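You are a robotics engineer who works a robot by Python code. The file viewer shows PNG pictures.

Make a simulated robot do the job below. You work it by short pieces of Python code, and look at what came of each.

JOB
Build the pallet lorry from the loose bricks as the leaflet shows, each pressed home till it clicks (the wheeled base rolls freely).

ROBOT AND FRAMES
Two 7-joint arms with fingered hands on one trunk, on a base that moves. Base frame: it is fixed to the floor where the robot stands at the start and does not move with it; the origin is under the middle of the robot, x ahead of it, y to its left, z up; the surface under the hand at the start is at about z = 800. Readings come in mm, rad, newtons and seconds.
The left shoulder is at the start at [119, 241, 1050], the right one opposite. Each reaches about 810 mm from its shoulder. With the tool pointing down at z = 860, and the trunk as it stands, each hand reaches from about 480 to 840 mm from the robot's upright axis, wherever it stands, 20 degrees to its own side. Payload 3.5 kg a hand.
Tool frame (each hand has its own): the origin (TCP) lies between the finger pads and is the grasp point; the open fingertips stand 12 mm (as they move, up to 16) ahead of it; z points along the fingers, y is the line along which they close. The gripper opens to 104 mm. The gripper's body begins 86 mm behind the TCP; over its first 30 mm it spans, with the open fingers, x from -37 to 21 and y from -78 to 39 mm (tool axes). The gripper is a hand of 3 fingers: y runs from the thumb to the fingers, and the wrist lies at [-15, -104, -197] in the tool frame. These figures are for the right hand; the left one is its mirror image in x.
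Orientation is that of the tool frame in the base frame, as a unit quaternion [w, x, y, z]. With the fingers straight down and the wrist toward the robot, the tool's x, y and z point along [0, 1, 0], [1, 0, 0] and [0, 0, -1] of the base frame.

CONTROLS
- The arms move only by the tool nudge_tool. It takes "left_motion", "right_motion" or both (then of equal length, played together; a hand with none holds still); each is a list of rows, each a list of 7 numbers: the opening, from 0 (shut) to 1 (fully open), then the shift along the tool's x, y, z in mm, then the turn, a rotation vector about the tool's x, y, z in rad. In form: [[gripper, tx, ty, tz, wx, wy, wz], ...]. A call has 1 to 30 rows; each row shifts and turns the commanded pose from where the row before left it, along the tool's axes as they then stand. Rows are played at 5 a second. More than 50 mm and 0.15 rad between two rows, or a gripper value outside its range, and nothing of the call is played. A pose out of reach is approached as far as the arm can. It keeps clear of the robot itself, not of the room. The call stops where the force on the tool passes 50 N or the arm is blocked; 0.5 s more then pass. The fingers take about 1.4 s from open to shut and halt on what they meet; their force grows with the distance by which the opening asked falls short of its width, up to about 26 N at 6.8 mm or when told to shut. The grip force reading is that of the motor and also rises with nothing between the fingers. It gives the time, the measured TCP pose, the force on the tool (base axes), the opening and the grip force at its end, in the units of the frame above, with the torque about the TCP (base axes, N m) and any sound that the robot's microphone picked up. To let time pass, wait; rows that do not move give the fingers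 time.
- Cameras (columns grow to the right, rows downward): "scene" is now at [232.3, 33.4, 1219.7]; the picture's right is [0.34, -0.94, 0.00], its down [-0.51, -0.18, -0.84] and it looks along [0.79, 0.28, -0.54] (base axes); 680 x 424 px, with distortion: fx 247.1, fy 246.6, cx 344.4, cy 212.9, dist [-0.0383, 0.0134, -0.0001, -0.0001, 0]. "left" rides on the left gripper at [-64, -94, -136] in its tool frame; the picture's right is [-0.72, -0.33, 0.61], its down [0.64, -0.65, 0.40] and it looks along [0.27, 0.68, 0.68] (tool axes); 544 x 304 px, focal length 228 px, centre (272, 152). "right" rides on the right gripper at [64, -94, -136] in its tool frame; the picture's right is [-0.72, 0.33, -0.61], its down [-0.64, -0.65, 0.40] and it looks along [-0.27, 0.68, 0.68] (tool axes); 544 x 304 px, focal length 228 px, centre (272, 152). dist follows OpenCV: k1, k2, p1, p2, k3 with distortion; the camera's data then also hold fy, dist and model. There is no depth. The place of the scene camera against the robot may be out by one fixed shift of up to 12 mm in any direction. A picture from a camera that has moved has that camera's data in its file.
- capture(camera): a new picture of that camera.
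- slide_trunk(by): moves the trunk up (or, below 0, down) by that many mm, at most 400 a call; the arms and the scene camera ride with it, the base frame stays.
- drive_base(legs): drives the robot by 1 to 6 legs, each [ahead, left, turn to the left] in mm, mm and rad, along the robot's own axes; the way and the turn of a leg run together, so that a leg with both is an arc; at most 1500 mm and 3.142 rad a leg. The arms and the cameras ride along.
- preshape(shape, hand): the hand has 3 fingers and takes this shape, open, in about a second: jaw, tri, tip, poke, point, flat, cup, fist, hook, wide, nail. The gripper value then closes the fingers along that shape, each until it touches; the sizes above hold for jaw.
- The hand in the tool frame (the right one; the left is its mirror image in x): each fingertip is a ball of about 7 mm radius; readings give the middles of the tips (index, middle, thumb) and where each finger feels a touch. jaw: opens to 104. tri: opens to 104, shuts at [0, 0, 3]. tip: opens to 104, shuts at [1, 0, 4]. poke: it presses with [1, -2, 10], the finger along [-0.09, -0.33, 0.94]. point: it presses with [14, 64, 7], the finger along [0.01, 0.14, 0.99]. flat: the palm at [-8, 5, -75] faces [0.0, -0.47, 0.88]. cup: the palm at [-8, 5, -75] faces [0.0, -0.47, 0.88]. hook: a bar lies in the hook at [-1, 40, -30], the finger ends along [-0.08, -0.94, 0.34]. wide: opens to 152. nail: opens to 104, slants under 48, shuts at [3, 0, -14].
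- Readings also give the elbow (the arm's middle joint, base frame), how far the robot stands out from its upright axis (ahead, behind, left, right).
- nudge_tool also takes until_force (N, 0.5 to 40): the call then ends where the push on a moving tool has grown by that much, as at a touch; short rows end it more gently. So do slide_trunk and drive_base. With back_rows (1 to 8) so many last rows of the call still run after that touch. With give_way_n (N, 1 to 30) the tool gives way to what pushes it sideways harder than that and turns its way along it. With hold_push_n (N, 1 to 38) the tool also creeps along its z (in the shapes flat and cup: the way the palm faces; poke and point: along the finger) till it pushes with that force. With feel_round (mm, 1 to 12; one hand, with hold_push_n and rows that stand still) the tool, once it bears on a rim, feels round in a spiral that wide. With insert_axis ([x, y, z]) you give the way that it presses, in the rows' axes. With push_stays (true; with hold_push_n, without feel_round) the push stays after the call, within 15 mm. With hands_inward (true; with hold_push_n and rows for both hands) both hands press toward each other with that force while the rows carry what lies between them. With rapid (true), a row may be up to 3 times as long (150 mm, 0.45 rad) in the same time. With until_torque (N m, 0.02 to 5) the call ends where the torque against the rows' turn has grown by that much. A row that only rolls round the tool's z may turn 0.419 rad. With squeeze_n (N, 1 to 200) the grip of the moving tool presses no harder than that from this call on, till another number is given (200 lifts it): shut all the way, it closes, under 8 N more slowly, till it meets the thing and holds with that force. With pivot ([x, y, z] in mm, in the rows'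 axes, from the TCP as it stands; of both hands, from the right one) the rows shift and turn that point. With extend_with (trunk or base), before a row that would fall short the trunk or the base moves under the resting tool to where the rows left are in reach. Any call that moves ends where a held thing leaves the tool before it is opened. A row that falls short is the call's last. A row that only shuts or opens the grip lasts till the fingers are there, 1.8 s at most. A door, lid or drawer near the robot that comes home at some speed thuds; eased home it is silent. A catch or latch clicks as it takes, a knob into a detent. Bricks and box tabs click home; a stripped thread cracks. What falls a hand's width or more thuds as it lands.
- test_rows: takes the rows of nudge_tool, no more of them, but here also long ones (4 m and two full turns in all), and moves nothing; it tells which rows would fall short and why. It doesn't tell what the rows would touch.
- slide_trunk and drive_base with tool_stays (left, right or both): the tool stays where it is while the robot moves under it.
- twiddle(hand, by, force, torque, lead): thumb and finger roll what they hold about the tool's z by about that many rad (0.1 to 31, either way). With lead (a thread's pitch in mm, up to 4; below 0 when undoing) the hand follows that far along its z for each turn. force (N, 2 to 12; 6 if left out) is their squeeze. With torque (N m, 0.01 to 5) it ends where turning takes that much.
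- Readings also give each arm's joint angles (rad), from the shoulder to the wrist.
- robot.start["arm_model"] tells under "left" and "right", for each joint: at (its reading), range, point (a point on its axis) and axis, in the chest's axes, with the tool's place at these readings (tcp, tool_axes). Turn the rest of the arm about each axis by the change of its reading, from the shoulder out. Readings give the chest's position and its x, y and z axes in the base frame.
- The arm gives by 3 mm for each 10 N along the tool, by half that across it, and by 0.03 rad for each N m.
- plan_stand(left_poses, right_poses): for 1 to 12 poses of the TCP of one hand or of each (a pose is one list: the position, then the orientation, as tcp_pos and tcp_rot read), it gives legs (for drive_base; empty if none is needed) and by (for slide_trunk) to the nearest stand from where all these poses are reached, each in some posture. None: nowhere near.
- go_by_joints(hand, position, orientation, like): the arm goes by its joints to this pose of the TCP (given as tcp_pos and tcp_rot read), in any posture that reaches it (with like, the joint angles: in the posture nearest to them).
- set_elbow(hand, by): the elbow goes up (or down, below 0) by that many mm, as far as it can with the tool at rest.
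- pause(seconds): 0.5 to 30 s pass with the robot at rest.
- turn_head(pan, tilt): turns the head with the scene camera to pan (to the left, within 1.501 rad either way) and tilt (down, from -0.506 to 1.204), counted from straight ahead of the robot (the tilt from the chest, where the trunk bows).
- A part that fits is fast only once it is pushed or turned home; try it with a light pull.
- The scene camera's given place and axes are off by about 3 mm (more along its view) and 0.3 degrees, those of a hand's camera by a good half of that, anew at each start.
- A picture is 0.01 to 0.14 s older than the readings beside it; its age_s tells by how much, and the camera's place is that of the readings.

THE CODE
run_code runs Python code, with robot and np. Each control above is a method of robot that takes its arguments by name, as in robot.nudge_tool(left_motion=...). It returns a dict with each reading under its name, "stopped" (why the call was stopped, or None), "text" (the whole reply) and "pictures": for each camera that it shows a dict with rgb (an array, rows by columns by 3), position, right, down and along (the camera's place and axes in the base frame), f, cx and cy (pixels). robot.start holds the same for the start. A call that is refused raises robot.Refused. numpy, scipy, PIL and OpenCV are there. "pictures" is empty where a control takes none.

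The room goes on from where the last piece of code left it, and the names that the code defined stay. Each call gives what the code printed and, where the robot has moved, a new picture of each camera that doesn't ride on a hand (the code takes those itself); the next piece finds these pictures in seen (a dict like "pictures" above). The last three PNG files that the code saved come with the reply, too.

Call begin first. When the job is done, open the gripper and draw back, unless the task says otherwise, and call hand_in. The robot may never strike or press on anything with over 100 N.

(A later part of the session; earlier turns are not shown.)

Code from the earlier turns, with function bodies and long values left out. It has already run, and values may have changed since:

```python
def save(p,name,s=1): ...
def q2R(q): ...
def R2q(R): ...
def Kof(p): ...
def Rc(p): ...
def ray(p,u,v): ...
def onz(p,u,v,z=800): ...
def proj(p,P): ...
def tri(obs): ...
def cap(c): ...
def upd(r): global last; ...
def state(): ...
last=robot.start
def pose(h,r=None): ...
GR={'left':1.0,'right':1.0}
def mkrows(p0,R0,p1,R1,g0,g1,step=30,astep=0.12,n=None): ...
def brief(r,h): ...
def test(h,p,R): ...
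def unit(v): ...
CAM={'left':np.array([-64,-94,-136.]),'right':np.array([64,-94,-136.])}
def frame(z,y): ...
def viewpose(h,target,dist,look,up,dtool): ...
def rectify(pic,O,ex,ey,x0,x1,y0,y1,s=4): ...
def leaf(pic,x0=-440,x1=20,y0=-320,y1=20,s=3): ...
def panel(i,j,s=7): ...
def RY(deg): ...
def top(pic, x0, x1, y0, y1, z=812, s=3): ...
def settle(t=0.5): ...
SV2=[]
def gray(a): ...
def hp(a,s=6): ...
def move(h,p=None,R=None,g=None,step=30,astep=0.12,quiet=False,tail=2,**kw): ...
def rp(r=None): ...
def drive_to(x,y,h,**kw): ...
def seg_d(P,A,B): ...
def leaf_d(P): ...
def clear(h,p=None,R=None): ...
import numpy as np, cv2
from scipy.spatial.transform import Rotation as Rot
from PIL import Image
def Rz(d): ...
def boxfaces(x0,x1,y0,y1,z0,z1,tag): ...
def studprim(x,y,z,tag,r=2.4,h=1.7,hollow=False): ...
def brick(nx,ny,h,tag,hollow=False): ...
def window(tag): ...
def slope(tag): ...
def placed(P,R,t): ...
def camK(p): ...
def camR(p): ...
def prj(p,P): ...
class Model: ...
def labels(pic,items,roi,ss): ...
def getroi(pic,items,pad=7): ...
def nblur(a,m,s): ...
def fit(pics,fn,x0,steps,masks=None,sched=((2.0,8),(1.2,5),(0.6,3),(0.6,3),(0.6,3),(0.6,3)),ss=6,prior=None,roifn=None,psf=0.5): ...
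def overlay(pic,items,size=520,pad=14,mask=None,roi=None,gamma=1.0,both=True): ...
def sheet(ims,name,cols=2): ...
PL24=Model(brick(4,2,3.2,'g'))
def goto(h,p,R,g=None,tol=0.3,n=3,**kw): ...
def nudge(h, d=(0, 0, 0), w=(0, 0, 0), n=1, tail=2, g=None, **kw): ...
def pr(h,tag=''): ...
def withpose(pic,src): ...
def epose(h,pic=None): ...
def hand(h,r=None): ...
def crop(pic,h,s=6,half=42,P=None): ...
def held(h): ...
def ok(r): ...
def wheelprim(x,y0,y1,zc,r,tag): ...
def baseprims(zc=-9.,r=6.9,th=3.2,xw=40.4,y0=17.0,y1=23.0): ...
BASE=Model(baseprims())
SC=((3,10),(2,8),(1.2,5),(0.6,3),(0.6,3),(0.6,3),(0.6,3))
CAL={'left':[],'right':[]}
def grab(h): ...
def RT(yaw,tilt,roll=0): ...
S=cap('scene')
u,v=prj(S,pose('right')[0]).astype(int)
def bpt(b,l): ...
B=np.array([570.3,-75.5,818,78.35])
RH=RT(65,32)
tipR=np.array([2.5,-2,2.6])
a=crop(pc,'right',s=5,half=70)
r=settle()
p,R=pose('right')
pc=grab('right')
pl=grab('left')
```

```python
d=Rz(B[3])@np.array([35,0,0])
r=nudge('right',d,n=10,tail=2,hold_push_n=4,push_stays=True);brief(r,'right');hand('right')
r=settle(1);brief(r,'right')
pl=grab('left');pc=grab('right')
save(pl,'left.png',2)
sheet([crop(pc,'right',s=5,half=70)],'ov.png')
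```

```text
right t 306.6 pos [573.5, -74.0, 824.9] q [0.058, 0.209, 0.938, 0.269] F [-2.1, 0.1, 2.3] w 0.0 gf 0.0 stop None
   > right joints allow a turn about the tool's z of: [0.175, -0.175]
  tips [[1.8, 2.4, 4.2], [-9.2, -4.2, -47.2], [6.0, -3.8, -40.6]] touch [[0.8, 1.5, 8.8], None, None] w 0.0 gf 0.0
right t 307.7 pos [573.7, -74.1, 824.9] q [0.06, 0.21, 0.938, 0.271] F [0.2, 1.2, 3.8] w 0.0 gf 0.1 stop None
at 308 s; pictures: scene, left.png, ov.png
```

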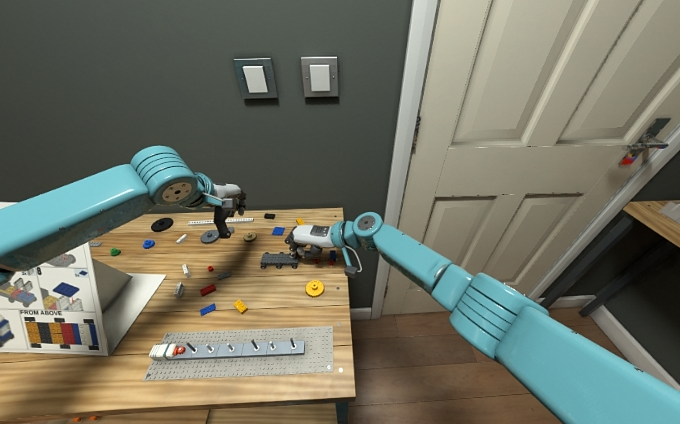

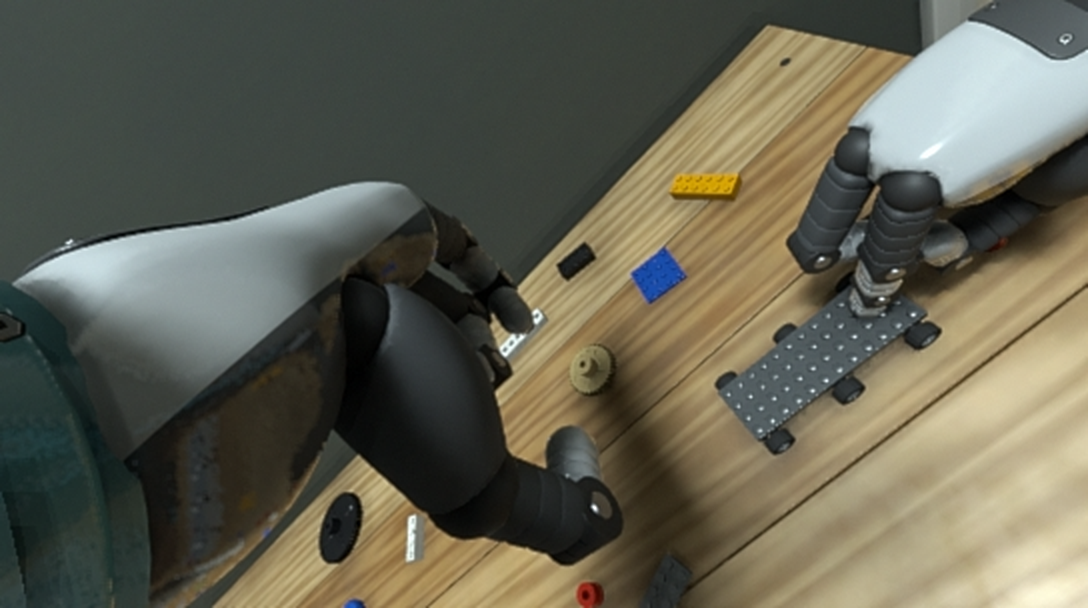

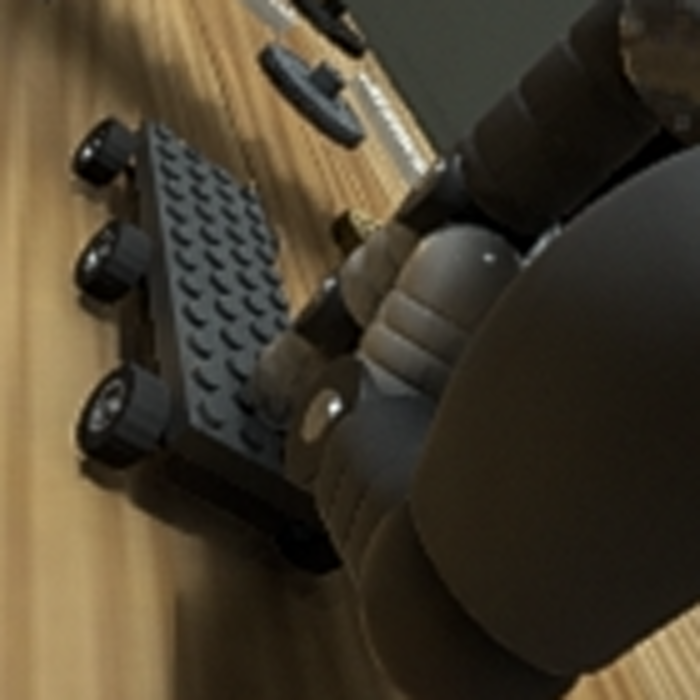

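```python
ZD=816.3
A=[];b=[]
for hi,h in enumerate(['left','right']):
    for pc,x in CAL[h]:
        x2,sd,co=fit([pc],lambda y,_:(pc,[(BASE,Rz(y[2]),np.r_[y[:2],818.8])]),np.r_[x[:2],78.35],[.3,.3,.4],sched=SC[2:])
        for k in range(2):
            row=np.zeros(6);row[k]=1;row[2+2*hi:4+2*hi]=pc['R'][k,:2];A.append(row);b.append(x2[k])
A=np.array(A);b=np.array(b);s=np.linalg.lstsq(A,b,rcond=None)[0];print(s,(A@s-b).std(),np.sqrt(np.diag(np.linalg.inv(A.T@A)))*0.6)
for h in CAL:
    print(h,np.mean([pc['R'].T@(pc['position']-pc['tcp'])-CAM[h] for pc,x in CAL[h]],0))
R=RY(12)
ok(move('left',(563,103,850),R,g=27/104,tail=3));clear('left')
pc=grab('left')
x,sd,co=fit([pc],lambda y,_:(pc,[(PL24,Rz(y[2]),np.r_[y[:2],802.5])]),[563,103,102],[.3,.3,1],sched=SC);print(x,sd,co)
sheet([overlay(pc,[(PL24,Rz(x[2]),np.r_[x[:2],802.5])],pad=30)],'ov.png')
```

```text
[571.31 -74.6   -1.9   -0.81   0.2   -0.68] 0.5318317435644987 [0.32 0.32 0.34 0.34 0.39 0.39]
left [-0.4   0.02  0.73]
right [ 0.51 -1.15 -0.9 ]
left t 309.6 pos [562.7, 103.1, 851.3] q [0.001, 0.629, 0.778, -0.003] F [0.5, 0.3, 0.2] w 28.0 gf 0.1 stop None
   > left joints allow a turn about the tool's z of: [2.443, -2.094]
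left (wall,leaflet) {'tcp': (276, 213), 'wrist': (378, 186), 'cam': (340, 253), 'fore': (443, 158), 'elbow': (573, 230)}
[563.53 102.59 101.5 ] [0.16 0.15 0.91] [0.9251469001846286]
at 310 s; pictures: scene, ov.png
```

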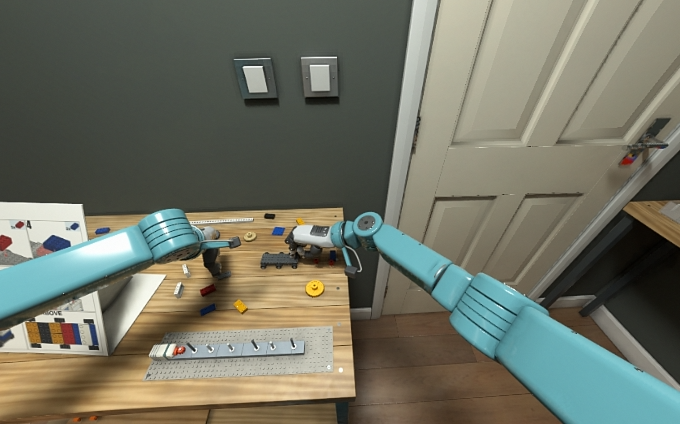

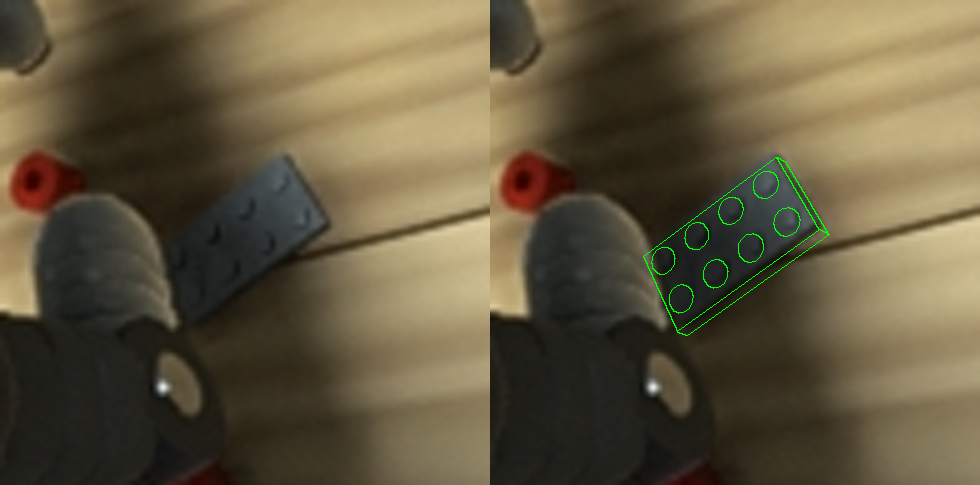

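```python
src2=r'''
MIX=np.array([[0.3,0.59,0.11],[1.0,0,-1.0],[-0.7,1.4,-0.7]],np.float32).T
def fit(pics,fn,x0,steps,masks=None,sched=((2.0,8),(1.2,5),(0.6,3),(0.6,3),(0.6,3),(0.6,3)),ss=6,prior=None,roifn=None,psf=0.5,xp=None,evalonly=False):
    x=np.array(x0,float);steps=np.array(steps,float);n=len(x);cost=[];xp=np.array(x0 if xp is None else xp,float)
    for sg,hs in sched:
        JJ=np.zeros((n,n));Jr=np.zeros(n);cost=[]
        for k in range(len(pics)):
            pic,items=fn(x,k);roi=getroi(pic,items if roifn is None else roifn(items),pad=8)
            I=pic['rgb'][roi[1]:roi[3],roi[0]:roi[2]].astype(np.float32);h,w=I.shape[:2]
            if h<6 or w<6: continue
            mk=pic.get('mask') if masks is None else masks[k]
            m=np.ones((h,w),np.float32) if mk is None else mk[roi[1]:roi[3],roi[0]:roi[2]].astype(np.float32)
            L,nl=labels(pic,items,roi,ss)
            near=cv2.dilate((L[ss//2::ss,ss//2::ss]>0).astype(np.uint8),cv2.getStructuringElement(cv2.MORPH_ELLIPSE,(11,11)))
            m=m*near;sel=m>0.5
            if sel.sum()<20: continue
            w1=cv2.GaussianBlur(m,(0,0),sg)[...,None]+1e-4;w2=cv2.GaussianBlur(m,(0,0),hs)[...,None]+1e-4;m3=m[...,None]
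            def gb(a,s): return cv2.GaussianBlur(a,(0,0),s).reshape(a.shape)
            def filt(a,model):
                if model: a=gb(a,psf)
                a=a*m3;return gb(a,sg)/w1-gb(a,hs)/w2
            pix=(np.arange(h*ss)[:,None]//ss)*w+np.arange(w*ss)[None,:]//ss
            A=np.bincount((pix*nl+L).ravel(),minlength=h*w*nl).reshape(h,w,nl).astype(np.float32)/ss/ss
            used=np.nonzero((A*m3).sum((0,1))>0.3)[0];Au=np.ascontiguousarray(A[...,used])
            Af=filt(Au,True)[sel];A0=Au[sel];wt=np.ones(len(Af));I=I@MIX;Y=I[...,:1]+6;g=np.ones_like(Y)
            for it in range(3):
                Ic=I/g;If=filt(Ic,False)[sel];I0=Ic[sel];wg=np.minimum(g[sel][:,0],1.0)
                ww=wt*wg
                G=(Af*ww[:,None]).T@Af+0.02*A0.T@A0+0.05*np.eye(len(used));Cu=np.linalg.solve(G,(Af*ww[:,None]).T@If+0.02*A0.T@I0+0.05*I0.mean(0))
                r=If-Af@Cu;e=np.linalg.norm(r,axis=1)*np.sqrt(wg);sc=max(3*np.median(e),4);wt=1/(1+(e/sc)**2)
                if it<2:
                    Ym=np.maximum(Au@Cu[:,:1].astype(np.float32),2)+6;g=np.clip((gb(Y*m3,max(hs,3.5))+1e-2)/(gb(Ym*m3,max(hs,3.5))+1e-2),0.2,3).astype(np.float32)
            wt=wt*wg
            cost.append(round(float(np.sqrt((r**2*wg[:,None]).sum()/(If**2*wg[:,None]).sum())),3))
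            if evalonly: continue
            C=np.tile(I0.mean(0),(nl,1)).astype(np.float32);C[used]=Cu
            def rend(xx):
                pc,it=fn(xx,k);Lx,_=labels(pc,it,roi,ss)
                return filt(cv2.resize(C[Lx],(w,h),interpolation=cv2.INTER_AREA),True)[sel]
            J=[]
            for i in range(n):
                d=np.zeros(n);d[i]=steps[i];J.append(((rend(x+d)-rend(x-d))/2).ravel())
            J=np.array(J).T;W=np.repeat(wt,3)/(sc/3)**2
            JJ+=(J*W[:,None]).T@J;Jr+=(J*W[:,None]).T@r.ravel()
        if evalonly: return cost
        JJ/=8;Jr/=8
        if prior is not None:
            pw=(steps/np.array(prior,float))**2;JJ+=np.diag(pw);Jr+=pw*(xp-x)/steps
        dx=np.linalg.solve(JJ+1e-3*np.eye(n),Jr)*1.3;mx=np.abs(dx).max()
        if mx>6: dx*=6/mx
        x=x+dx*steps
    sd=np.sqrt(np.diag(np.linalg.inv(JJ+1e-3*np.eye(n))))*steps
    return x,sd,cost
SF=((1.5,6),(1.0,4),(0.7,3),(0.6,3),(0.6,3),(0.6,3))
def mfit(pics,fn,x0,steps,idx=(0,1),rad=3.,d=1.5,nbest=3,**kw):
    x0=np.array(x0,float);g=np.arange(-rad,rad+1e-6,d);c=[]
    for a in g:
        for b in g:
            x=x0.copy();x[idx[0]]+=a;x[idx[1]]+=b
            co=fit(pics,fn,x,steps,sched=((1.0,5),),ss=3,evalonly=True,masks=kw.get('masks'),roifn=kw.get('roifn'))
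            c.append((np.mean(co) if co else 9,x))
    c.sort(key=lambda t:t[0]);out=[fit(pics,fn,x,steps,sched=SF,xp=x0,**kw) for _,x in c[:nbest]]
    out.sort(key=lambda t:np.mean(t[2]));return out[0]
'''
open('vis2.py','w').write(src2);exec(src2)
DEL={'left':np.array([-1.9,-0.8,-2.3]),'right':np.array([0.2,-0.7,-2.3])}
MO={'left':np.array([-0.3,0,0.4]),'right':np.array([0.3,-0.6,-0.5])}
def fingers(h,tips,shape):
    """capsules (a,b,ra,rb) in the tool frame"""
    s=1 if h=='right' else -1;I,M,T=[np.array(t,float) for t in tips];C=[]
    def ch(pts,rs):
        for i in range(len(pts)-1): C.append((pts[i],pts[i+1],rs[i],rs[i+1]))
    if shape=='nail':
        j=T+[0,-24,-6.5];ch([T,j,j+[0,-1,-30],np.array([0,-40,-90.])],[7.5,9.5,11,19])
        d=I+[0,16.5,-3.5];ch([I,d,d+[0,19,-20],np.array([6*s,35,-80.])],[7,7.5,8.5,10])
    elif shape in('tip','tri','jaw'):
        j=T+[0,-12,-20.5];ch([T,j,j+[0,-7,-30],np.array([0,-40,-90.])],[7.5,9.5,11,19])
        d=I+[0,10,-13.5];ch([I,d,d+[0,9,-25],np.array([6*s,35,-80.])],[7,7.5,8.5,10])
        if shape!='tip': d=M+[0,10,-13.5];ch([M,d,d+[0,9,-25],np.array([-14*s,35,-80.])],[7,7.5,8.5,10])
    else:
        d=I+[s,6,-15];ch([I,d,d+[2*s,12,-24],np.array([8*s,35,-80.])],[7,7.5,8.5,10])
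        j=np.array([14*s,-20,-28.]);ch([T,j,np.array([8*s,-35,-55.]),np.array([0,-40,-90.])],[7.5,9.5,13,19])
    if shape not in('tri','jaw'): ch([M,np.array([-10*s,5,-32.]),np.array([-12*s,32,-32.]),np.array([-14*s,35,-80.])],[7,7.5,8.5,10])
    return C
def capmask(pic,caps,p,R,mg=1.0,front=None):
    m=np.ones(pic['rgb'].shape[:2],np.uint8);o=np.array(pic['position']);ph=np.linspace(0,2*np.pi,16,endpoint=False)
    for a,b,ra,rb in caps:
        pts=[]
        for c,r in((a,ra),(b,rb)):
            c=p+R@c;v=unit(c-o);e1=unit(np.cross(v,[0.1,0.2,1]));e2=np.cross(v,e1)
            Q=c+(r+mg)*(np.cos(ph)[:,None]*e1+np.sin(ph)[:,None]*e2)
            if ((Q-o)@np.array(pic['along'])).min()<10: continue
            pts.append(prj(pic,Q))
        if pts: cv2.fillConvexPoly(m,cv2.convexHull(np.clip(np.vstack(pts),-3000,3000).round().astype(np.int32)),0)
    return m
def grab(h,mg=1.0):
    r=last;p=dict(cap(h));p['h']=h;p['tcp'],p['R']=pose(h)
    p['tips']=np.array(r[h+'_fingertips']);p['shape']=r[h+'_shape'];p['rp']=rp(r);p['raw']=np.array(p['position'])
    cp=0.5*(p['raw']+p['tcp']+p['R']@(CAM[h]+MO[h]));p['tcp']=cp-p['R']@(CAM[h]+MO[h]);p['position']=cp-p['R']@DEL[h]
    m=capmask(p,fingers(h,p['tips'],p['shape']),p['tcp'],p['R'],mg)
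    poly=np.array([(0,140),(160,97),(200,90),(218,105),(225,140),(240,170),(252,205),(252,235),(215,262),(160,230),(130,304),(0,304)])
    if h=='right': poly[:,0]=544-poly[:,0]
    cv2.fillPoly(m,[poly.astype(np.int32)],0)
    o='left' if h=='right' else 'right';po,Ro=pose(o)
    m&=capmask(p,fingers(o,r[o+'_fingertips'],r[o+'_shape'])+[(np.array([0,25,-85.]),np.array([0,-60,-150.]),28,30)],po,Ro,mg+1)
    p['mask']=m;return p
def locate(pc,M,guess,z=800.,rad=4.5,show=True):
    f=lambda y,_:(pc,[(M,Rz(y[2]),np.r_[y[:2],z])])
    x,sd,co=mfit([pc],f,guess,[.3,.3,1],rad=rad);print('loc',x,sd,co)
    return x,overlay(pc,f(x,0)[1],pad=25,mask=pc['mask'],gamma=0.75)
pc=grab('left');g1,im=locate(pc,PL24,[563,103,102]);sheet([im],'ov.png')
```

```text
loc [565.29 105.61 103.2 ] [0.06 0.07 0.34] [0.584]
at 310 s; pictures: ov.png
```

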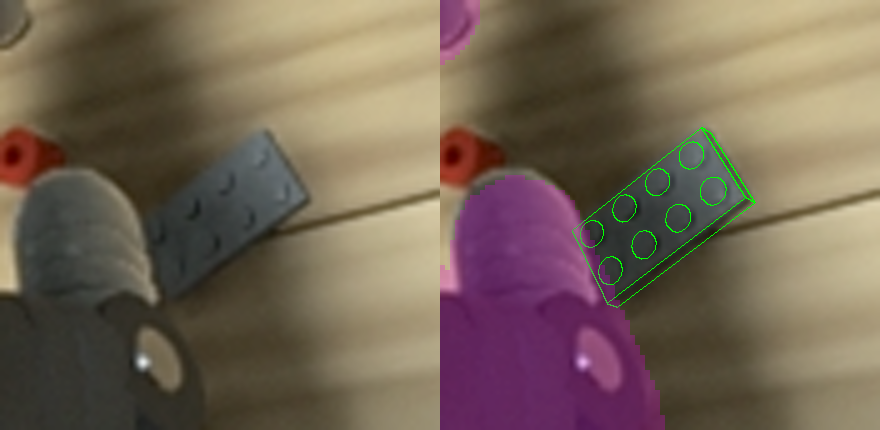

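```python
def nailpick(h,c,yaw,w,sq=5,ox=0.,z=800.,lift=8):
    R=RY(yaw);p=np.array([c[0],c[1],z+14])-R@np.array([ox,0,0])
    ok(move(h,p+[0,0,12],R,g=(w+10)/104,quiet=True,tail=3))
    ok(move(h,p-[0,0,10],R,quiet=True,tail=3,step=10))
    e=p-[0,0,10]-pose(h)[0];e[2]=0
    r=nudge(h,np.array([0,0,-16])+e*0.5,n=16,tail=0,until_force=2.5);print('touch z',r[h+'_tcp_pos'],r['stopped'] is not None);hand(h)
    GR[h]=0.
    r=upd(robot.nudge_tool(**{h+'_motion':[[0,0,0,0,0,0,0]]},squeeze_n=sq,hold_push_n=3));print('shut',r[h+'_tcp_pos'],r['stopped']);hand(h)
    if lift: r=nudge(h,(0,0,lift),n=max(1,int(lift/8)));print('lift',r[h+'_tcp_pos'],r['stopped']);hand(h)
    return r
nailpick('left',g1,g1[2]-90,16)
ok(move('left',(535,0,801),RY(-25),step=15));hand('left')
ims=[]
def both(h='left'):
    o='right' if h=='left' else 'left';a=grab(h);b=grab(o);P=a['tcp']+[0,0,5]
    return np.vstack([crop(a,h,s=6,half=32,P=P),crop(b,o,s=6,half=32,P=P)])
for i in range(4):
    ims.append(both());r=settle(8);print(r['t'],r['stopped']);hand('left')
ims.append(both());sheet(ims,'ov.png',5)
```

```text
touch z [564.7, 106.2, 793.5] True
  tips [[-1.8, 20.0, -13.4], [9.6, -3.9, -47.4], [-2.3, -21.3, -15.4]] touch [[-5.5, 15.4, -7.3], None, None] w 25.9 gf 0.1
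shut [564.4, 106.0, 793.7] None
  tips [[-3.6, 12.0, -12.9], [9.2, -3.8, -52.5], [-3.1, -15.5, -15.5]] touch [[-2.1, 8.1, -8.9], None, [0.2, -9.1, -7.6]] w 10.2 gf 5.0
lift [563.6, 107.3, 801.6] None
  tips [[-3.6, 12.0, -12.9], [9.0, -2.7, -57.4], [-3.1, -15.5, -15.5]] touch [[0.8, 5.9, -7.1], None, [0.8, -9.0, -6.5]] w 9.9 gf 5.4
left t 321.0 pos [537.8, 6.1, 801.0] q [0.001, 0.84, 0.543, -0.001] F [-2.2, 13.9, 2.4] w 9.6 gf 4.8 stop None
   > left joints allow a turn about the tool's z of: [1.92, -2.443]
  tips [[-2.5, 11.4, -13.0], [9.0, -2.7, -57.4], [-3.0, -15.3, -14.1]] touch [[-7.0, 29.2, -15.5], None, [0.6, -10.1, -6.9]] w 9.6 gf 4.8
329.5 None
  tips [[-3.6, 11.8, -13.0], [9.0, -2.7, -57.4], [-1.7, -15.2, -14.7]] touch [[1.0, 6.2, -6.9], None, [0.7, -9.0, -6.5]] w 9.8 gf 4.6
337.5 None
  tips [[-3.2, 10.9, -12.9], [9.0, -2.7, -57.4], [-3.1, -15.4, -15.1]] touch [[-0.1, 5.5, -8.1], None, [0.9, -8.2, -7.1]] w 9.8 gf 5.1
345.5 None
  tips [[-4.3, 11.2, -12.8], [9.0, -2.7, -57.4], [-3.1, -15.4, -15.1]] touch [[1.7, 6.1, -8.3], None, [1.0, -9.3, -7.1]] w 10.2 gf 5.4
353.8 None
  tips [[-4.3, 11.2, -12.8], [9.0, -2.7, -57.4], [-3.1, -15.4, -15.1]] touch [[1.1, 6.1, -7.5], None, [1.8, -9.1, -6.9]] w 10.2 gf 5.0
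at 354 s; pictures: scene, ov.png
```

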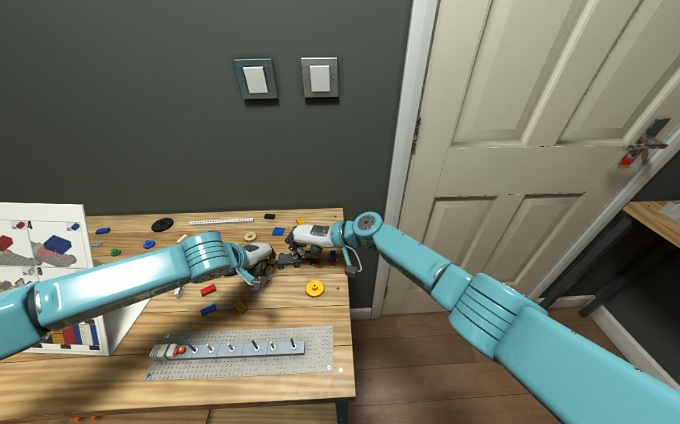

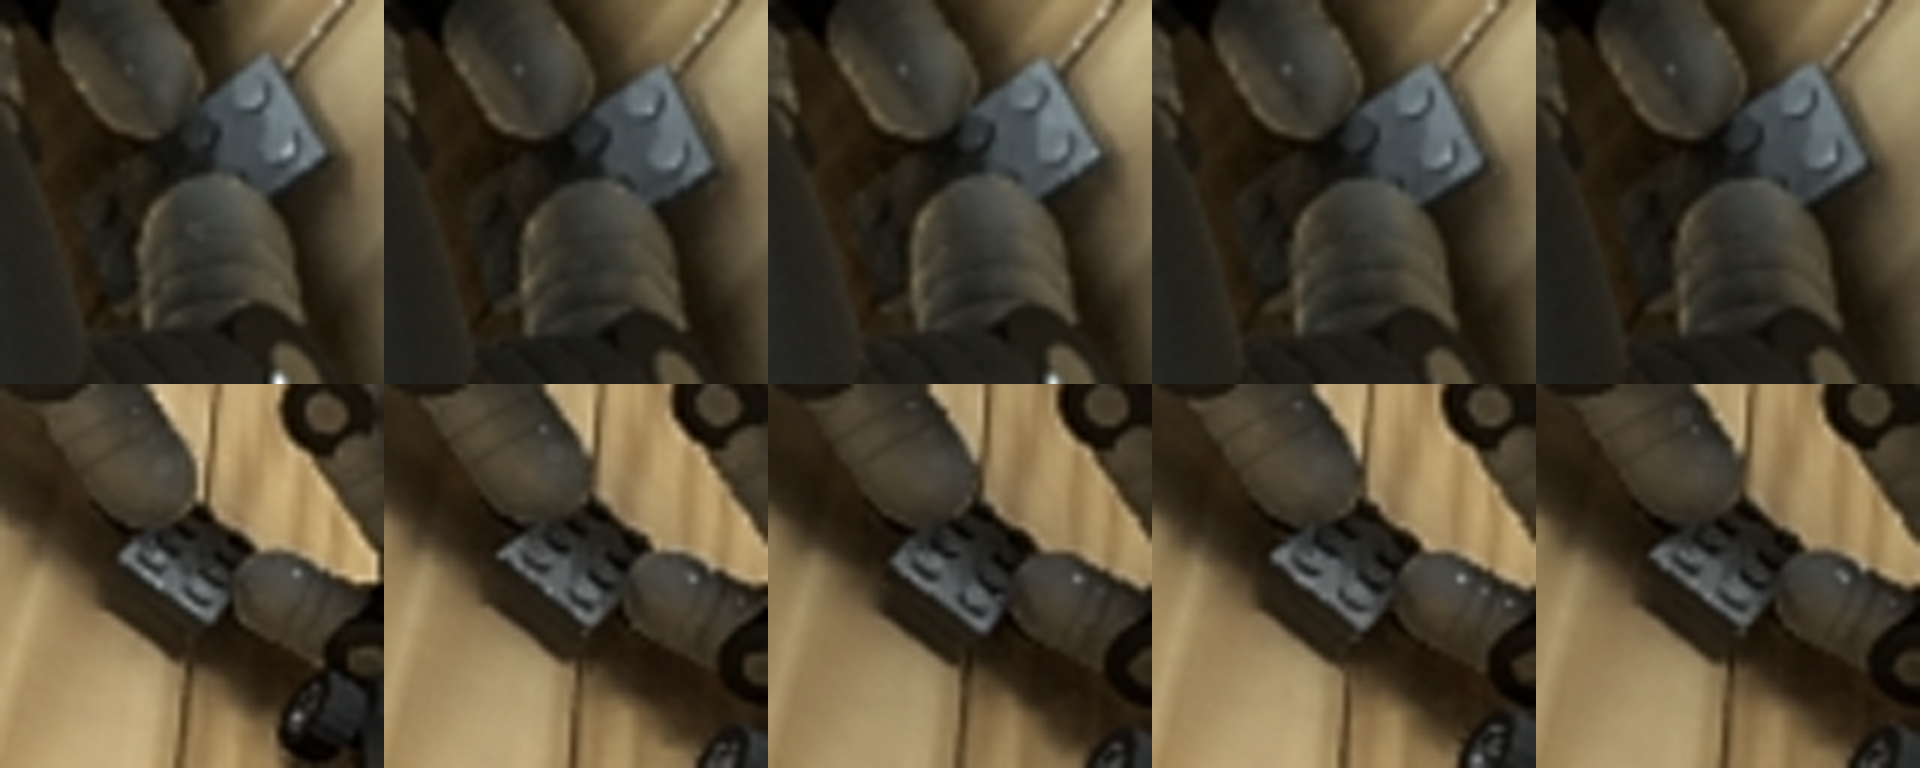

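```python
brief(last,'right');hand('right')
ok(move('left',(530,50,815),None,step=15));hand('left');brief(last,'right');hand('right')
pl=grab('left');pc=grab('right')
save(pl,'left.png',2);save(pc,'right.png',2)
```

```text
right t 353.8 pos [574.3, -74.1, 826.3] q [0.059, 0.21, 0.938, 0.27] F [0.3, -0.6, 4.0] w 0.0 gf 0.1 stop None
  tips [[3.4, -6.7, 0.1], [-9.2, -4.2, -47.2], [6.2, -3.4, -41.2]] touch [[3.3, -7.8, 5.4], None, None] w 0.0 gf 0.1
left t 355.2 pos [529.6, 49.5, 815.9] q [0.003, 0.843, 0.537, -0.001] F [-0.3, 0.4, 0.7] w 10.2 gf 5.3 stop None
   > left joints allow a turn about the tool's z of: [2.269, -2.967]
  tips [[-4.3, 11.2, -12.8], [9.0, -2.7, -57.4], [-3.1, -15.4, -15.1]] touch [[0.3, 5.8, -7.7], None, [1.8, -8.3, -6.6]] w 10.2 gf 5.3
right t 355.2 pos [575.4, -74.4, 825.6] q [0.059, 0.21, 0.938, 0.271] F [0.3, 1.5, 4.2] w 0.0 gf 0.0 stop None
   > left joints allow a turn about the tool's z of: [2.269, -2.967]
  tips [[3.5, -6.7, -1.3], [-9.2, -4.2, -47.2], [6.2, -3.4, -41.2]] touch [[2.6, -9.1, 5.0], None, None] w 0.0 gf 0.0
at 355 s; pictures: scene, left.png, right.png
```

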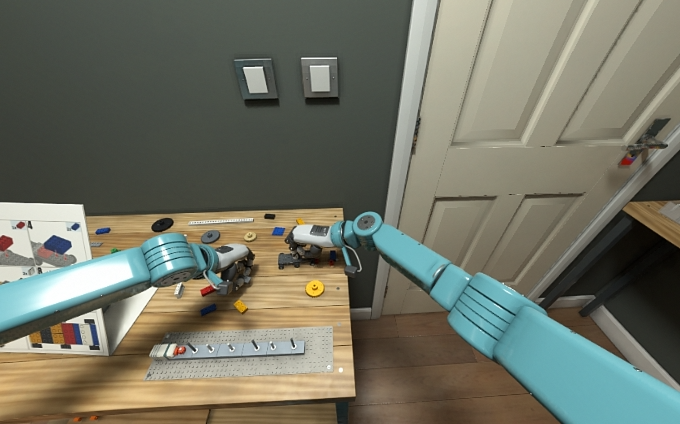

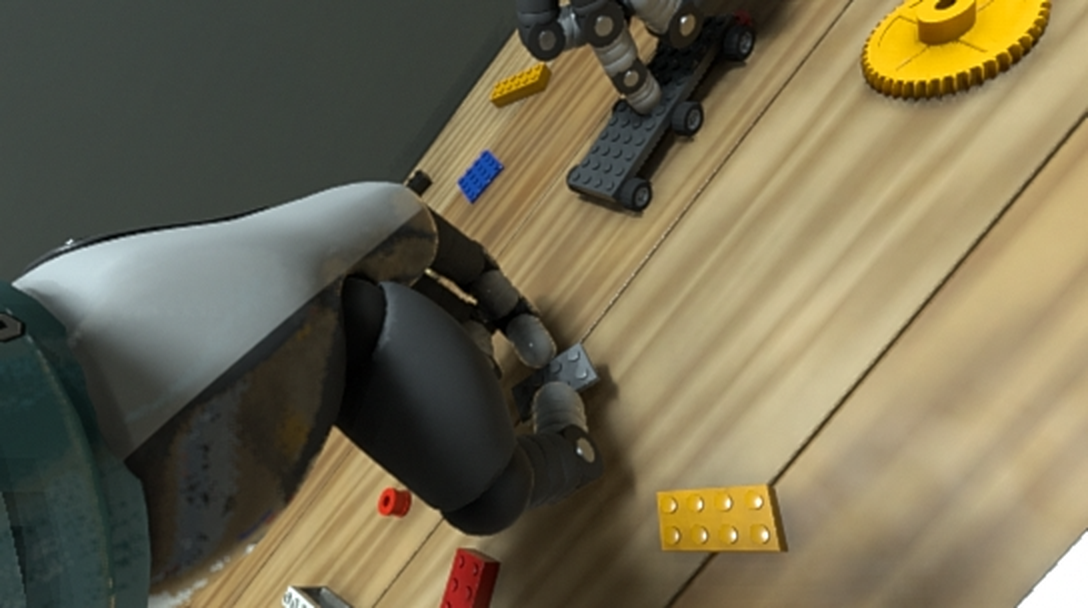

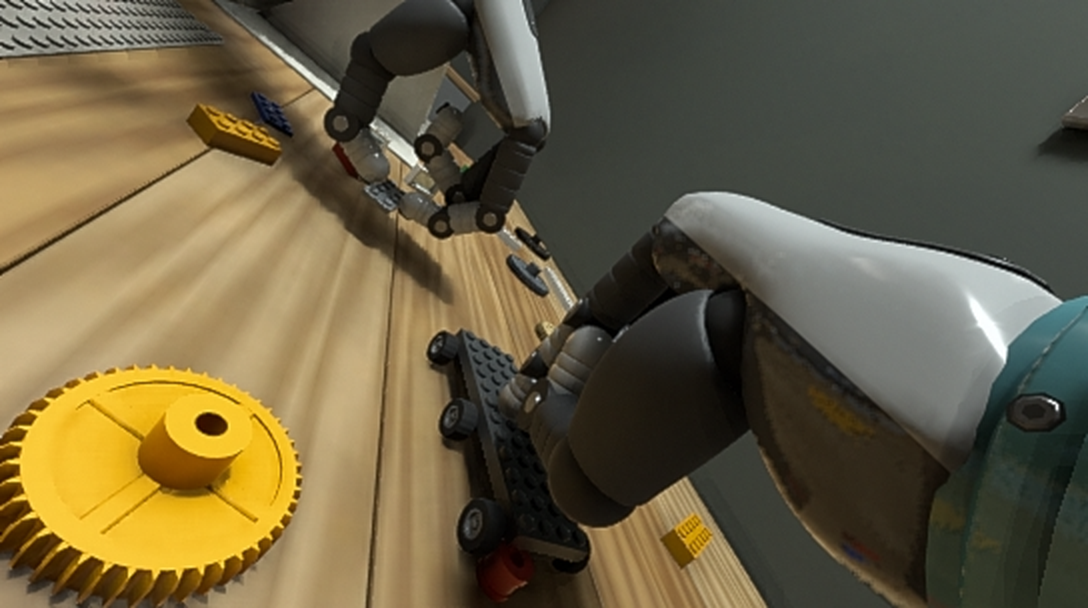

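```python
def setdown(h,c,yaw,zc,wopen,f=1.5,up=25):
    R=RY(yaw);ok(move(h,(c[0],c[1],zc+6),R,step=15,astep=0.1,quiet=True))
    r=nudge(h,(0,0,-12),n=12,tail=0,until_force=f);print('down',r[h+'_tcp_pos'],r['stopped'] is not None)
    r=nudge(h,(0,0,0),g=wopen/104,tail=2);hand(h)
    r=nudge(h,(0,0,up),n=3);return r
ok(move('left',(535,45,815),RY(40),step=15,astep=0.1));hand('left')
setdown('left',(535,45),40,793,26)
ok(nudge('right',(0,0,40),n=4));brief(last,'right');hand('right')
ok(move('right',(540,-260,960),RY(0)))
ok(move('left',(560,70,950),RY(-15)))
pl=grab('left');pc=grab('right')
a=top(pl,420,820,-260,200,z=800,s=2);b=top(pc,420,820,-260,200,z=800,s=2)
Image.fromarray(np.hstack([a,b])).save('top.png')
```

```text
left t 358.1 pos [533.8, 44.5, 814.4] q [-0.001, 0.425, 0.905, 0.001] F [0.3, -0.9, -0.1] w 10.2 gf 4.8 stop None
   > left joints allow a turn about the tool's z of: [3.142, -1.571]
  tips [[-3.3, 11.3, -12.6], [9.0, -2.7, -57.4], [-3.8, -15.0, -15.3]] touch [[0.7, 5.8, -8.0], None, [0.3, -9.3, -7.0]] w 10.2 gf 4.8
down [537.2, 45.0, 794.1] True
  tips [[-2.3, 20.5, -13.2], [9.3, -3.4, -47.4], [-1.9, -21.0, -14.1]] touch [[-6.4, 15.5, -6.0], None, None] w 25.6 gf 0.0
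right t 365.4 pos [573.4, -75.0, 863.6] q [0.059, 0.211, 0.938, 0.269] F [0.3, 0.0, -1.2] w 0.0 gf 0.1 stop None
   > right joints allow a turn about the tool's z of: [0.175, -0.349]
  tips [[2.8, -2.0, 1.8], [-9.2, -4.2, -47.2], [6.2, -3.4, -41.2]] touch None w 0.0 gf 0.1
right t 368.3 pos [540.0, -259.0, 961.1] q [0.001, 0.706, 0.708, 0.002] F [0.5, -0.5, -0.1] w 0.0 gf 0.0 stop None
   > right joints allow a turn about the tool's z of: [1.745, -1.745]
left t 370.7 pos [560.8, 71.2, 948.6] q [0.001, 0.793, 0.609, -0.002] F [0.5, 0.1, 1.0] w 25.6 gf 0.1 stop None
   > left joints allow a turn about the tool's z of: [2.269, -2.618]
at 371 s; pictures: scene, top.png
```

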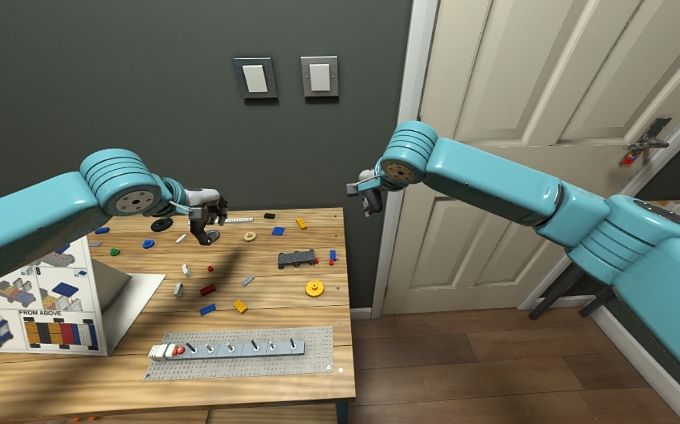

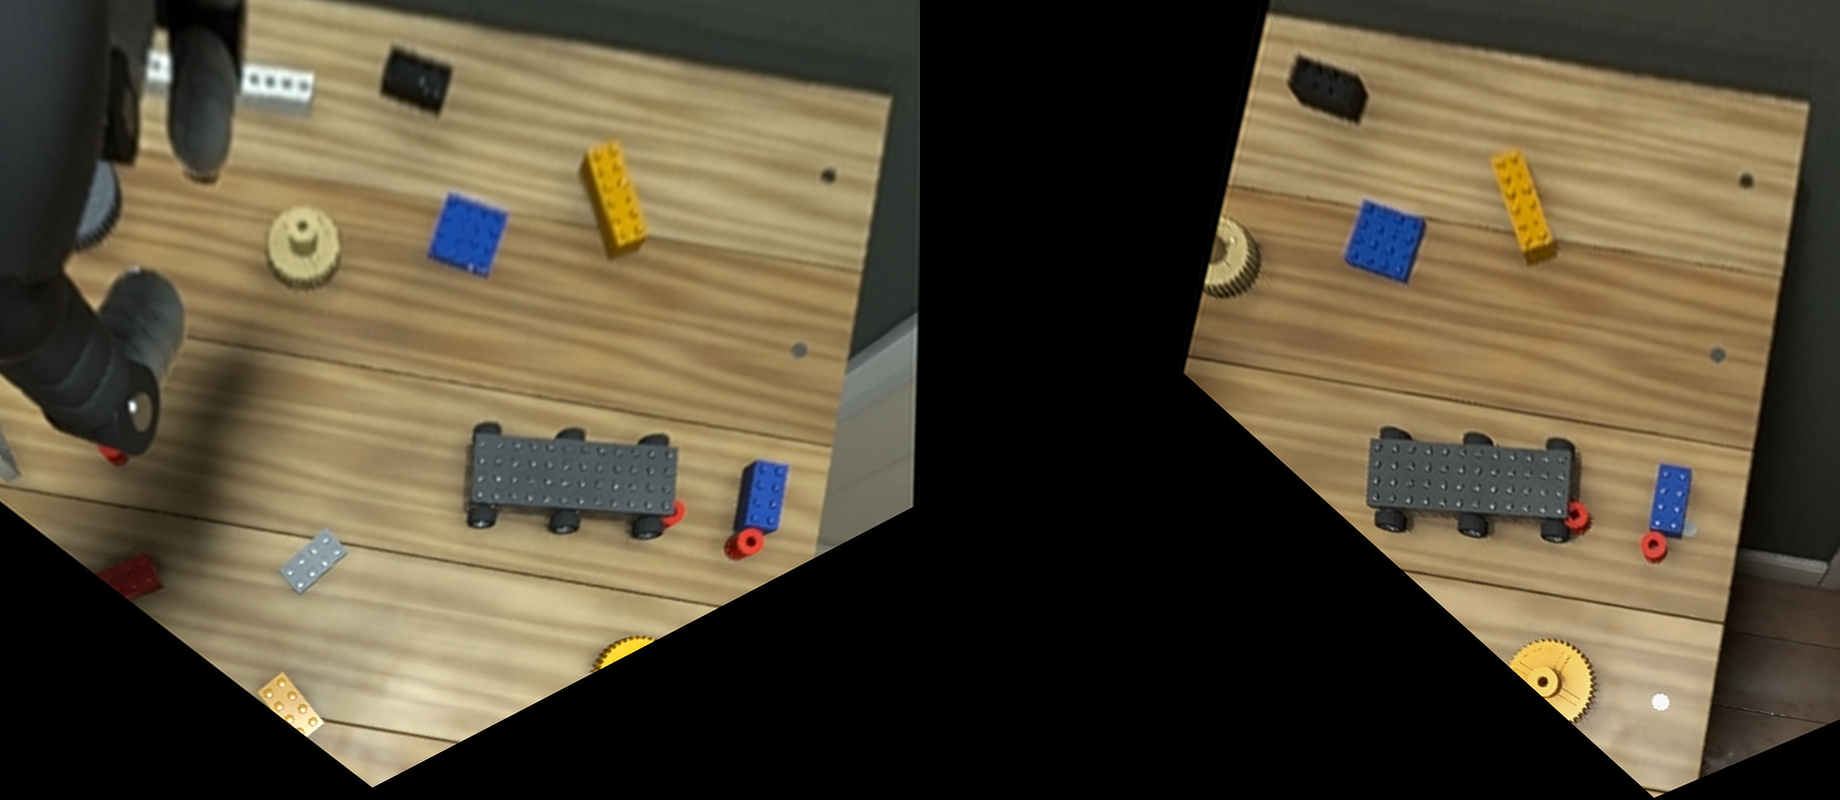

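```python
# obstacles: name -> (x,y,yaw,halflen,halfwid,height)
OB={'bush1':(559,-130,0,6,6,11),'bush2':(546,-168,0,6,6,11),'blue2':(570,-177,-8,16,8,11.3),'ygear':(478,-116,0,22,22,16),'beige':(694,48,0,19,19,16),
'p44':(702,-33,-16,16,16,5),'yel':(718,-103,17,24,8,11.3),'black':(778,-6,75,16,8,11.3),'beam':(786,129,81,90,4,8),'ggear':(715,165,0,27,27,16),'bush3':(594,143,0,6,6,11),
'plate1':(539,43,-50,16,8,5),'red':(528,137,113,16,8,11.3),'y24':(466,55,35,16,8,11.3),'bplate':(473,130,110,16,8,5),'win1':(545,207,-5,16,4,21),'win2':(600,208,25,16,4,21),
'slope':(727,252,-45,16,8,11.3),'bgear':(718,330,0,14,14,16),'green':(705,411,0,10,10,16),'kgear':(808,322,0,30,30,16),'motor':(385,60,81,150,25,40)}
def setbase(b,hh=18):
    OB['base']=(b[0],b[1],b[3],48,16,hh);OB['wheels']=(b[0],b[1],b[3],48,23,14)
def tipsfor(h,shape,w):
    s=1 if h=='right' else -1
    if shape=='nail': x=s*(3.3-w*0.055);return [[x,w/2+7,-13.5],[-9*s,-3.5,-47],[x,-w/2-7.5,-15]]
    if shape=='tip': return [[0,w/2+7,3.8],[-9*s,-3.5,-47],[0,-w/2-7.5,2.8]]
    if shape=='tri': return [[8*s,w/2+7,3.8],[-9*s,w/2+7,3.8],[0,-w/2-7.5,2.8]]
    return [[2*s,0,3],[-9*s,-4,-47],[6*s,-3.5,-41]]
def spheres(h,p,R,shape,w):
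    S=[]
    for a,b,ra,rb in fingers(h,tipsfor(h,shape,w),shape):
        for t in np.linspace(0,1,5): S.append(np.r_[p+R@(a+(b-a)*t),ra+(rb-ra)*t])
    S.append(np.r_[p+R@CAM[h],28]);return np.array(S)
def chk(h,p,R,shape,w,skip=(),other=True,n=4):
    S=spheres(h,np.array(p,float),R,shape,w);out=[]
    for k,(x,y,yw,a,b,hh) in OB.items():
        if k in skip: continue
        L=(S[:,:3]-[x,y,800])@Rz(yw);d=np.linalg.norm(np.maximum(np.abs(L-[0,0,hh/2])-[a,b,hh/2],0),axis=1)-S[:,3];out.append((round(float(d.min()),1),k))
    if other:
        o='left' if h=='right' else 'right';po,Ro=pose(o);S2=spheres(o,po,Ro,last[o+'_shape'],last[o+'_grip_width'])
        out.append((round(float((np.linalg.norm(S[:,None,:3]-S2[None,:,:3],axis=2)-S[:,None,3]-S2[None,:,3]).min()),1),'otherhand'))
    out.sort();print('chk',h,out[:n]);return out[0][0]
def locbase(pcs,guess,M=None,rad=4.5):
    M=M or BASE;f=lambda y,k:(pcs[k],[(M,Rz(y[2]),np.r_[y[:2],ZD])])
    x,sd,co=mfit(pcs,f,[guess[0],guess[1],guess[3]],[.3,.3,.4],rad=rad,nbest=2);print('base',x,sd,co)
    return np.r_[x[:2],ZD,x[2]],[overlay(p,f(x,k)[1],pad=10,mask=p['mask'],gamma=0.75,size=600) for k,p in enumerate(pcs)]
B,ims=locbase([pl,pc],[577,-78,ZD,86]);setbase(B)
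print('bush1 first',onz(SV2[0],321/2.2,413/2.2,811),'now',onz(pc,*prj(pc,np.array([559,-130,811.])),811))
def hold(h,l,yaw,tilt=32,push=6,roll=0.,ztop=0):
    R=RT(yaw,tilt);s=1 if h=='right' else -1;tp=np.array([2.2*s,-0.5,2.8])
    P=bpt(B,(l[0],l[1],ztop+6))-R@tp
    chk(h,P,R,'poke',0,skip=('base','wheels'))
    ok(move(h,P+[0,0,50],R,quiet=True));ok(move(h,P+[0,0,7],R,quiet=True,step=15,tail=3))
    e=P-pose(h)[0];e[2]=0
    r=nudge(h,np.array([0,0,-12])+e*0.5,n=12,tail=0,until_force=2);print('touch',r[h+'_tcp_pos'],r['stopped'] is not None)
    d=Rz(B[3])@np.array([roll,0,0])
    r=nudge(h,d,n=max(2,int(abs(roll)/3)),tail=3,hold_push_n=push,push_stays=True);r=settle(1);brief(r,h);hand(h)
hold('right',(-32,0),70,roll=15)
pl=grab('left');B,ims=locbase([pl],B+np.r_[Rz(B[3])@[15,0,0],0]);setbase(B);sheet(ims,'ov.png')
```

```text
base [574.21 -80.02  86.31] [0.02 0.03 0.04] [0.664, 0.741]
bush1 first [ 557.25 -128.16  811.  ] now [ 559.12 -129.28  811.  ]
chk right [(11.5, 'bush1'), (24.5, 'bush2'), (26.6, 'blue2'), (45.0, 'ygear')]
touch [574.0, -115.7, 826.4] True
right t 380.7 pos [575.5, -98.2, 824.5] q [0.048, 0.169, 0.946, 0.272] F [0.0, -0.2, 6.3] w 0.0 gf 0.1 stop None
  tips [[2.4, 1.6, 2.3], [-9.2, -4.2, -47.2], [6.2, -3.4, -41.2]] touch [[1.8, 3.1, 9.9], None, None] w 0.0 gf 0.1
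base [575.74 -60.54  86.45] [0.03 0.04 0.06] [0.601]
at 381 s; pictures: scene, ov.png
```

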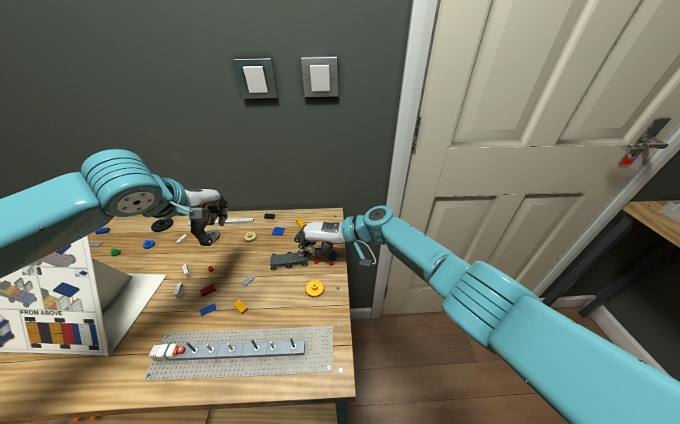

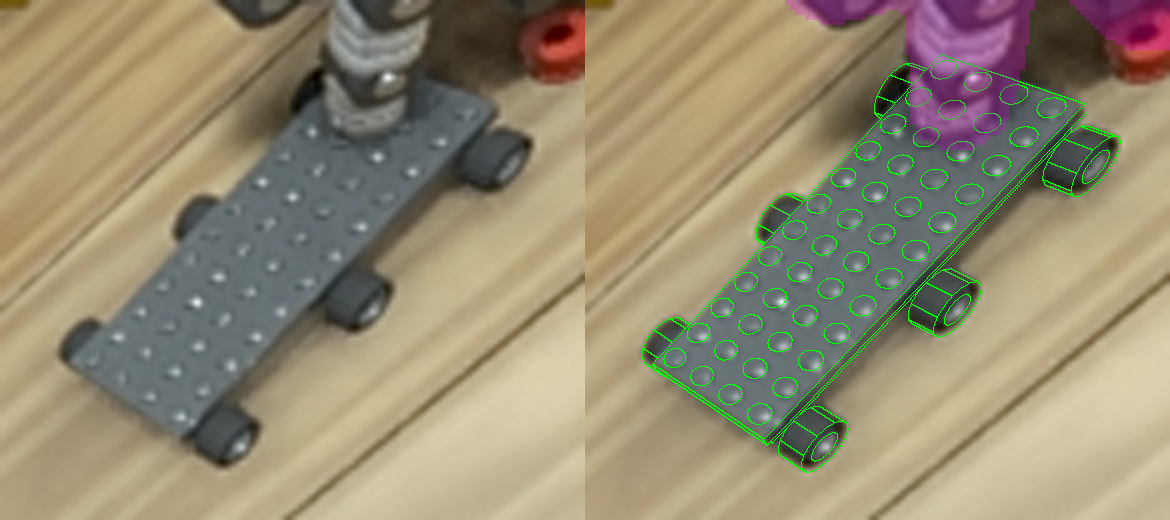

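```python
def look_at(h,c,yaw,z=800,off=25,up=50,g=None):
    s=1 if h=='right' else -1;R=RY(yaw)
    ok(move(h,np.array([c[0],c[1],z+up])-R@np.array([s*off,0,0]),R,g=g,quiet=True,tail=3));clear(h);return grab(h)
pl=look_at('left',(539,43),-50,g=42/104)
g1,im=locate(pl,PL24,[539,43,-50]);sheet([im],'ov.png')
chk('left',np.r_[g1[:2],793],RY(g1[2]),'nail',42,skip=('plate1',))
chk('left',bpt(B,(40,0,-5)),RY(B[3]-90),'nail',42,skip=('plate1',))
```

```text
left (wall,leaflet) {'tcp': (273, 251), 'wrist': (342, 124), 'cam': (386, 195), 'fore': (421, 116), 'elbow': (579, 236)}
loc [536.41  42.73 -48.13] [0.04 0.04 0.24] [0.518]
chk left [(4.5, 'base'), (7.1, 'wheels'), (18.1, 'y24'), (31.0, 'bplate')]
chk left [(4.9, 'wheels'), (6.8, 'base'), (53.4, 'otherhand'), (53.4, 'p44')]
at 383 s; pictures: scene, ov.png
```

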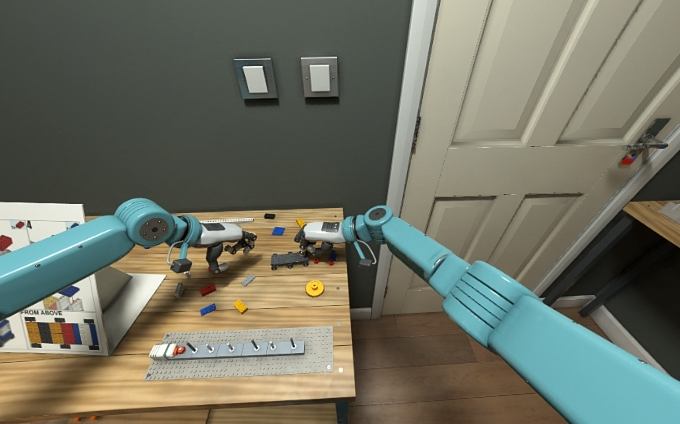

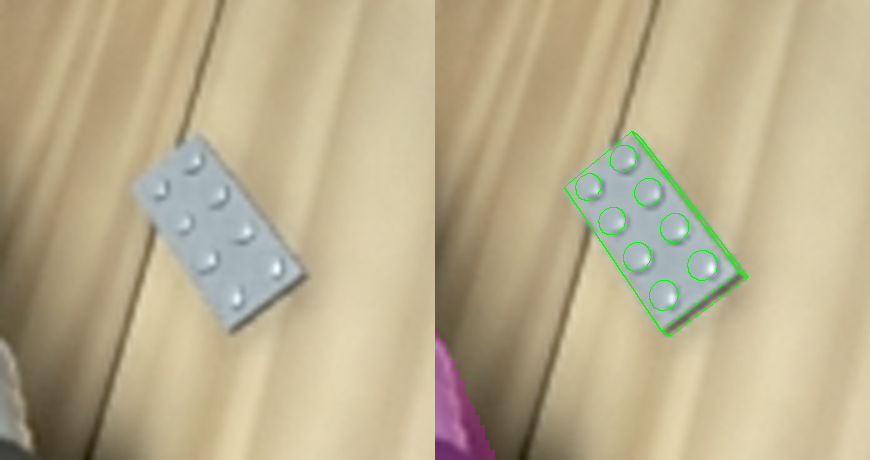

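```python
nailpick('left',g1,g1[2],31,sq=6,ox=-1)
a=both();r=settle(3);hand('left');b=both();sheet([a,b],'ov.png',2)
```

```text
touch z [538.2, 41.2, 794.0] True
  tips [[-1.4, 27.2, -13.0], [9.3, -3.4, -47.4], [-1.7, -28.2, -15.5]] touch [[-4.2, 23.9, -5.5], None, None] w 40.3 gf 0.1
shut [538.0, 41.4, 793.3] None
  tips [[-3.4, 19.3, -14.1], [9.0, -4.4, -55.1], [-2.0, -23.1, -14.2]] touch [[-1.0, 15.3, -6.9], None, [0.9, -17.8, -6.7]] w 25.3 gf 6.1
lift [537.4, 40.9, 800.2] None
  tips [[-3.2, 19.8, -12.4], [9.0, -2.8, -58.2], [-2.1, -22.2, -13.1]] touch [[1.0, 14.9, -7.2], None, [1.3, -16.4, -6.9]] w 25.2 gf 6.4
  tips [[-3.2, 19.8, -12.4], [9.0, -2.8, -58.2], [-2.1, -22.2, -13.1]] touch [[0.8, 14.6, -7.6], None, [0.4, -16.9, -6.9]] w 25.2 gf 5.5
at 397 s; pictures: scene, ov.png
```

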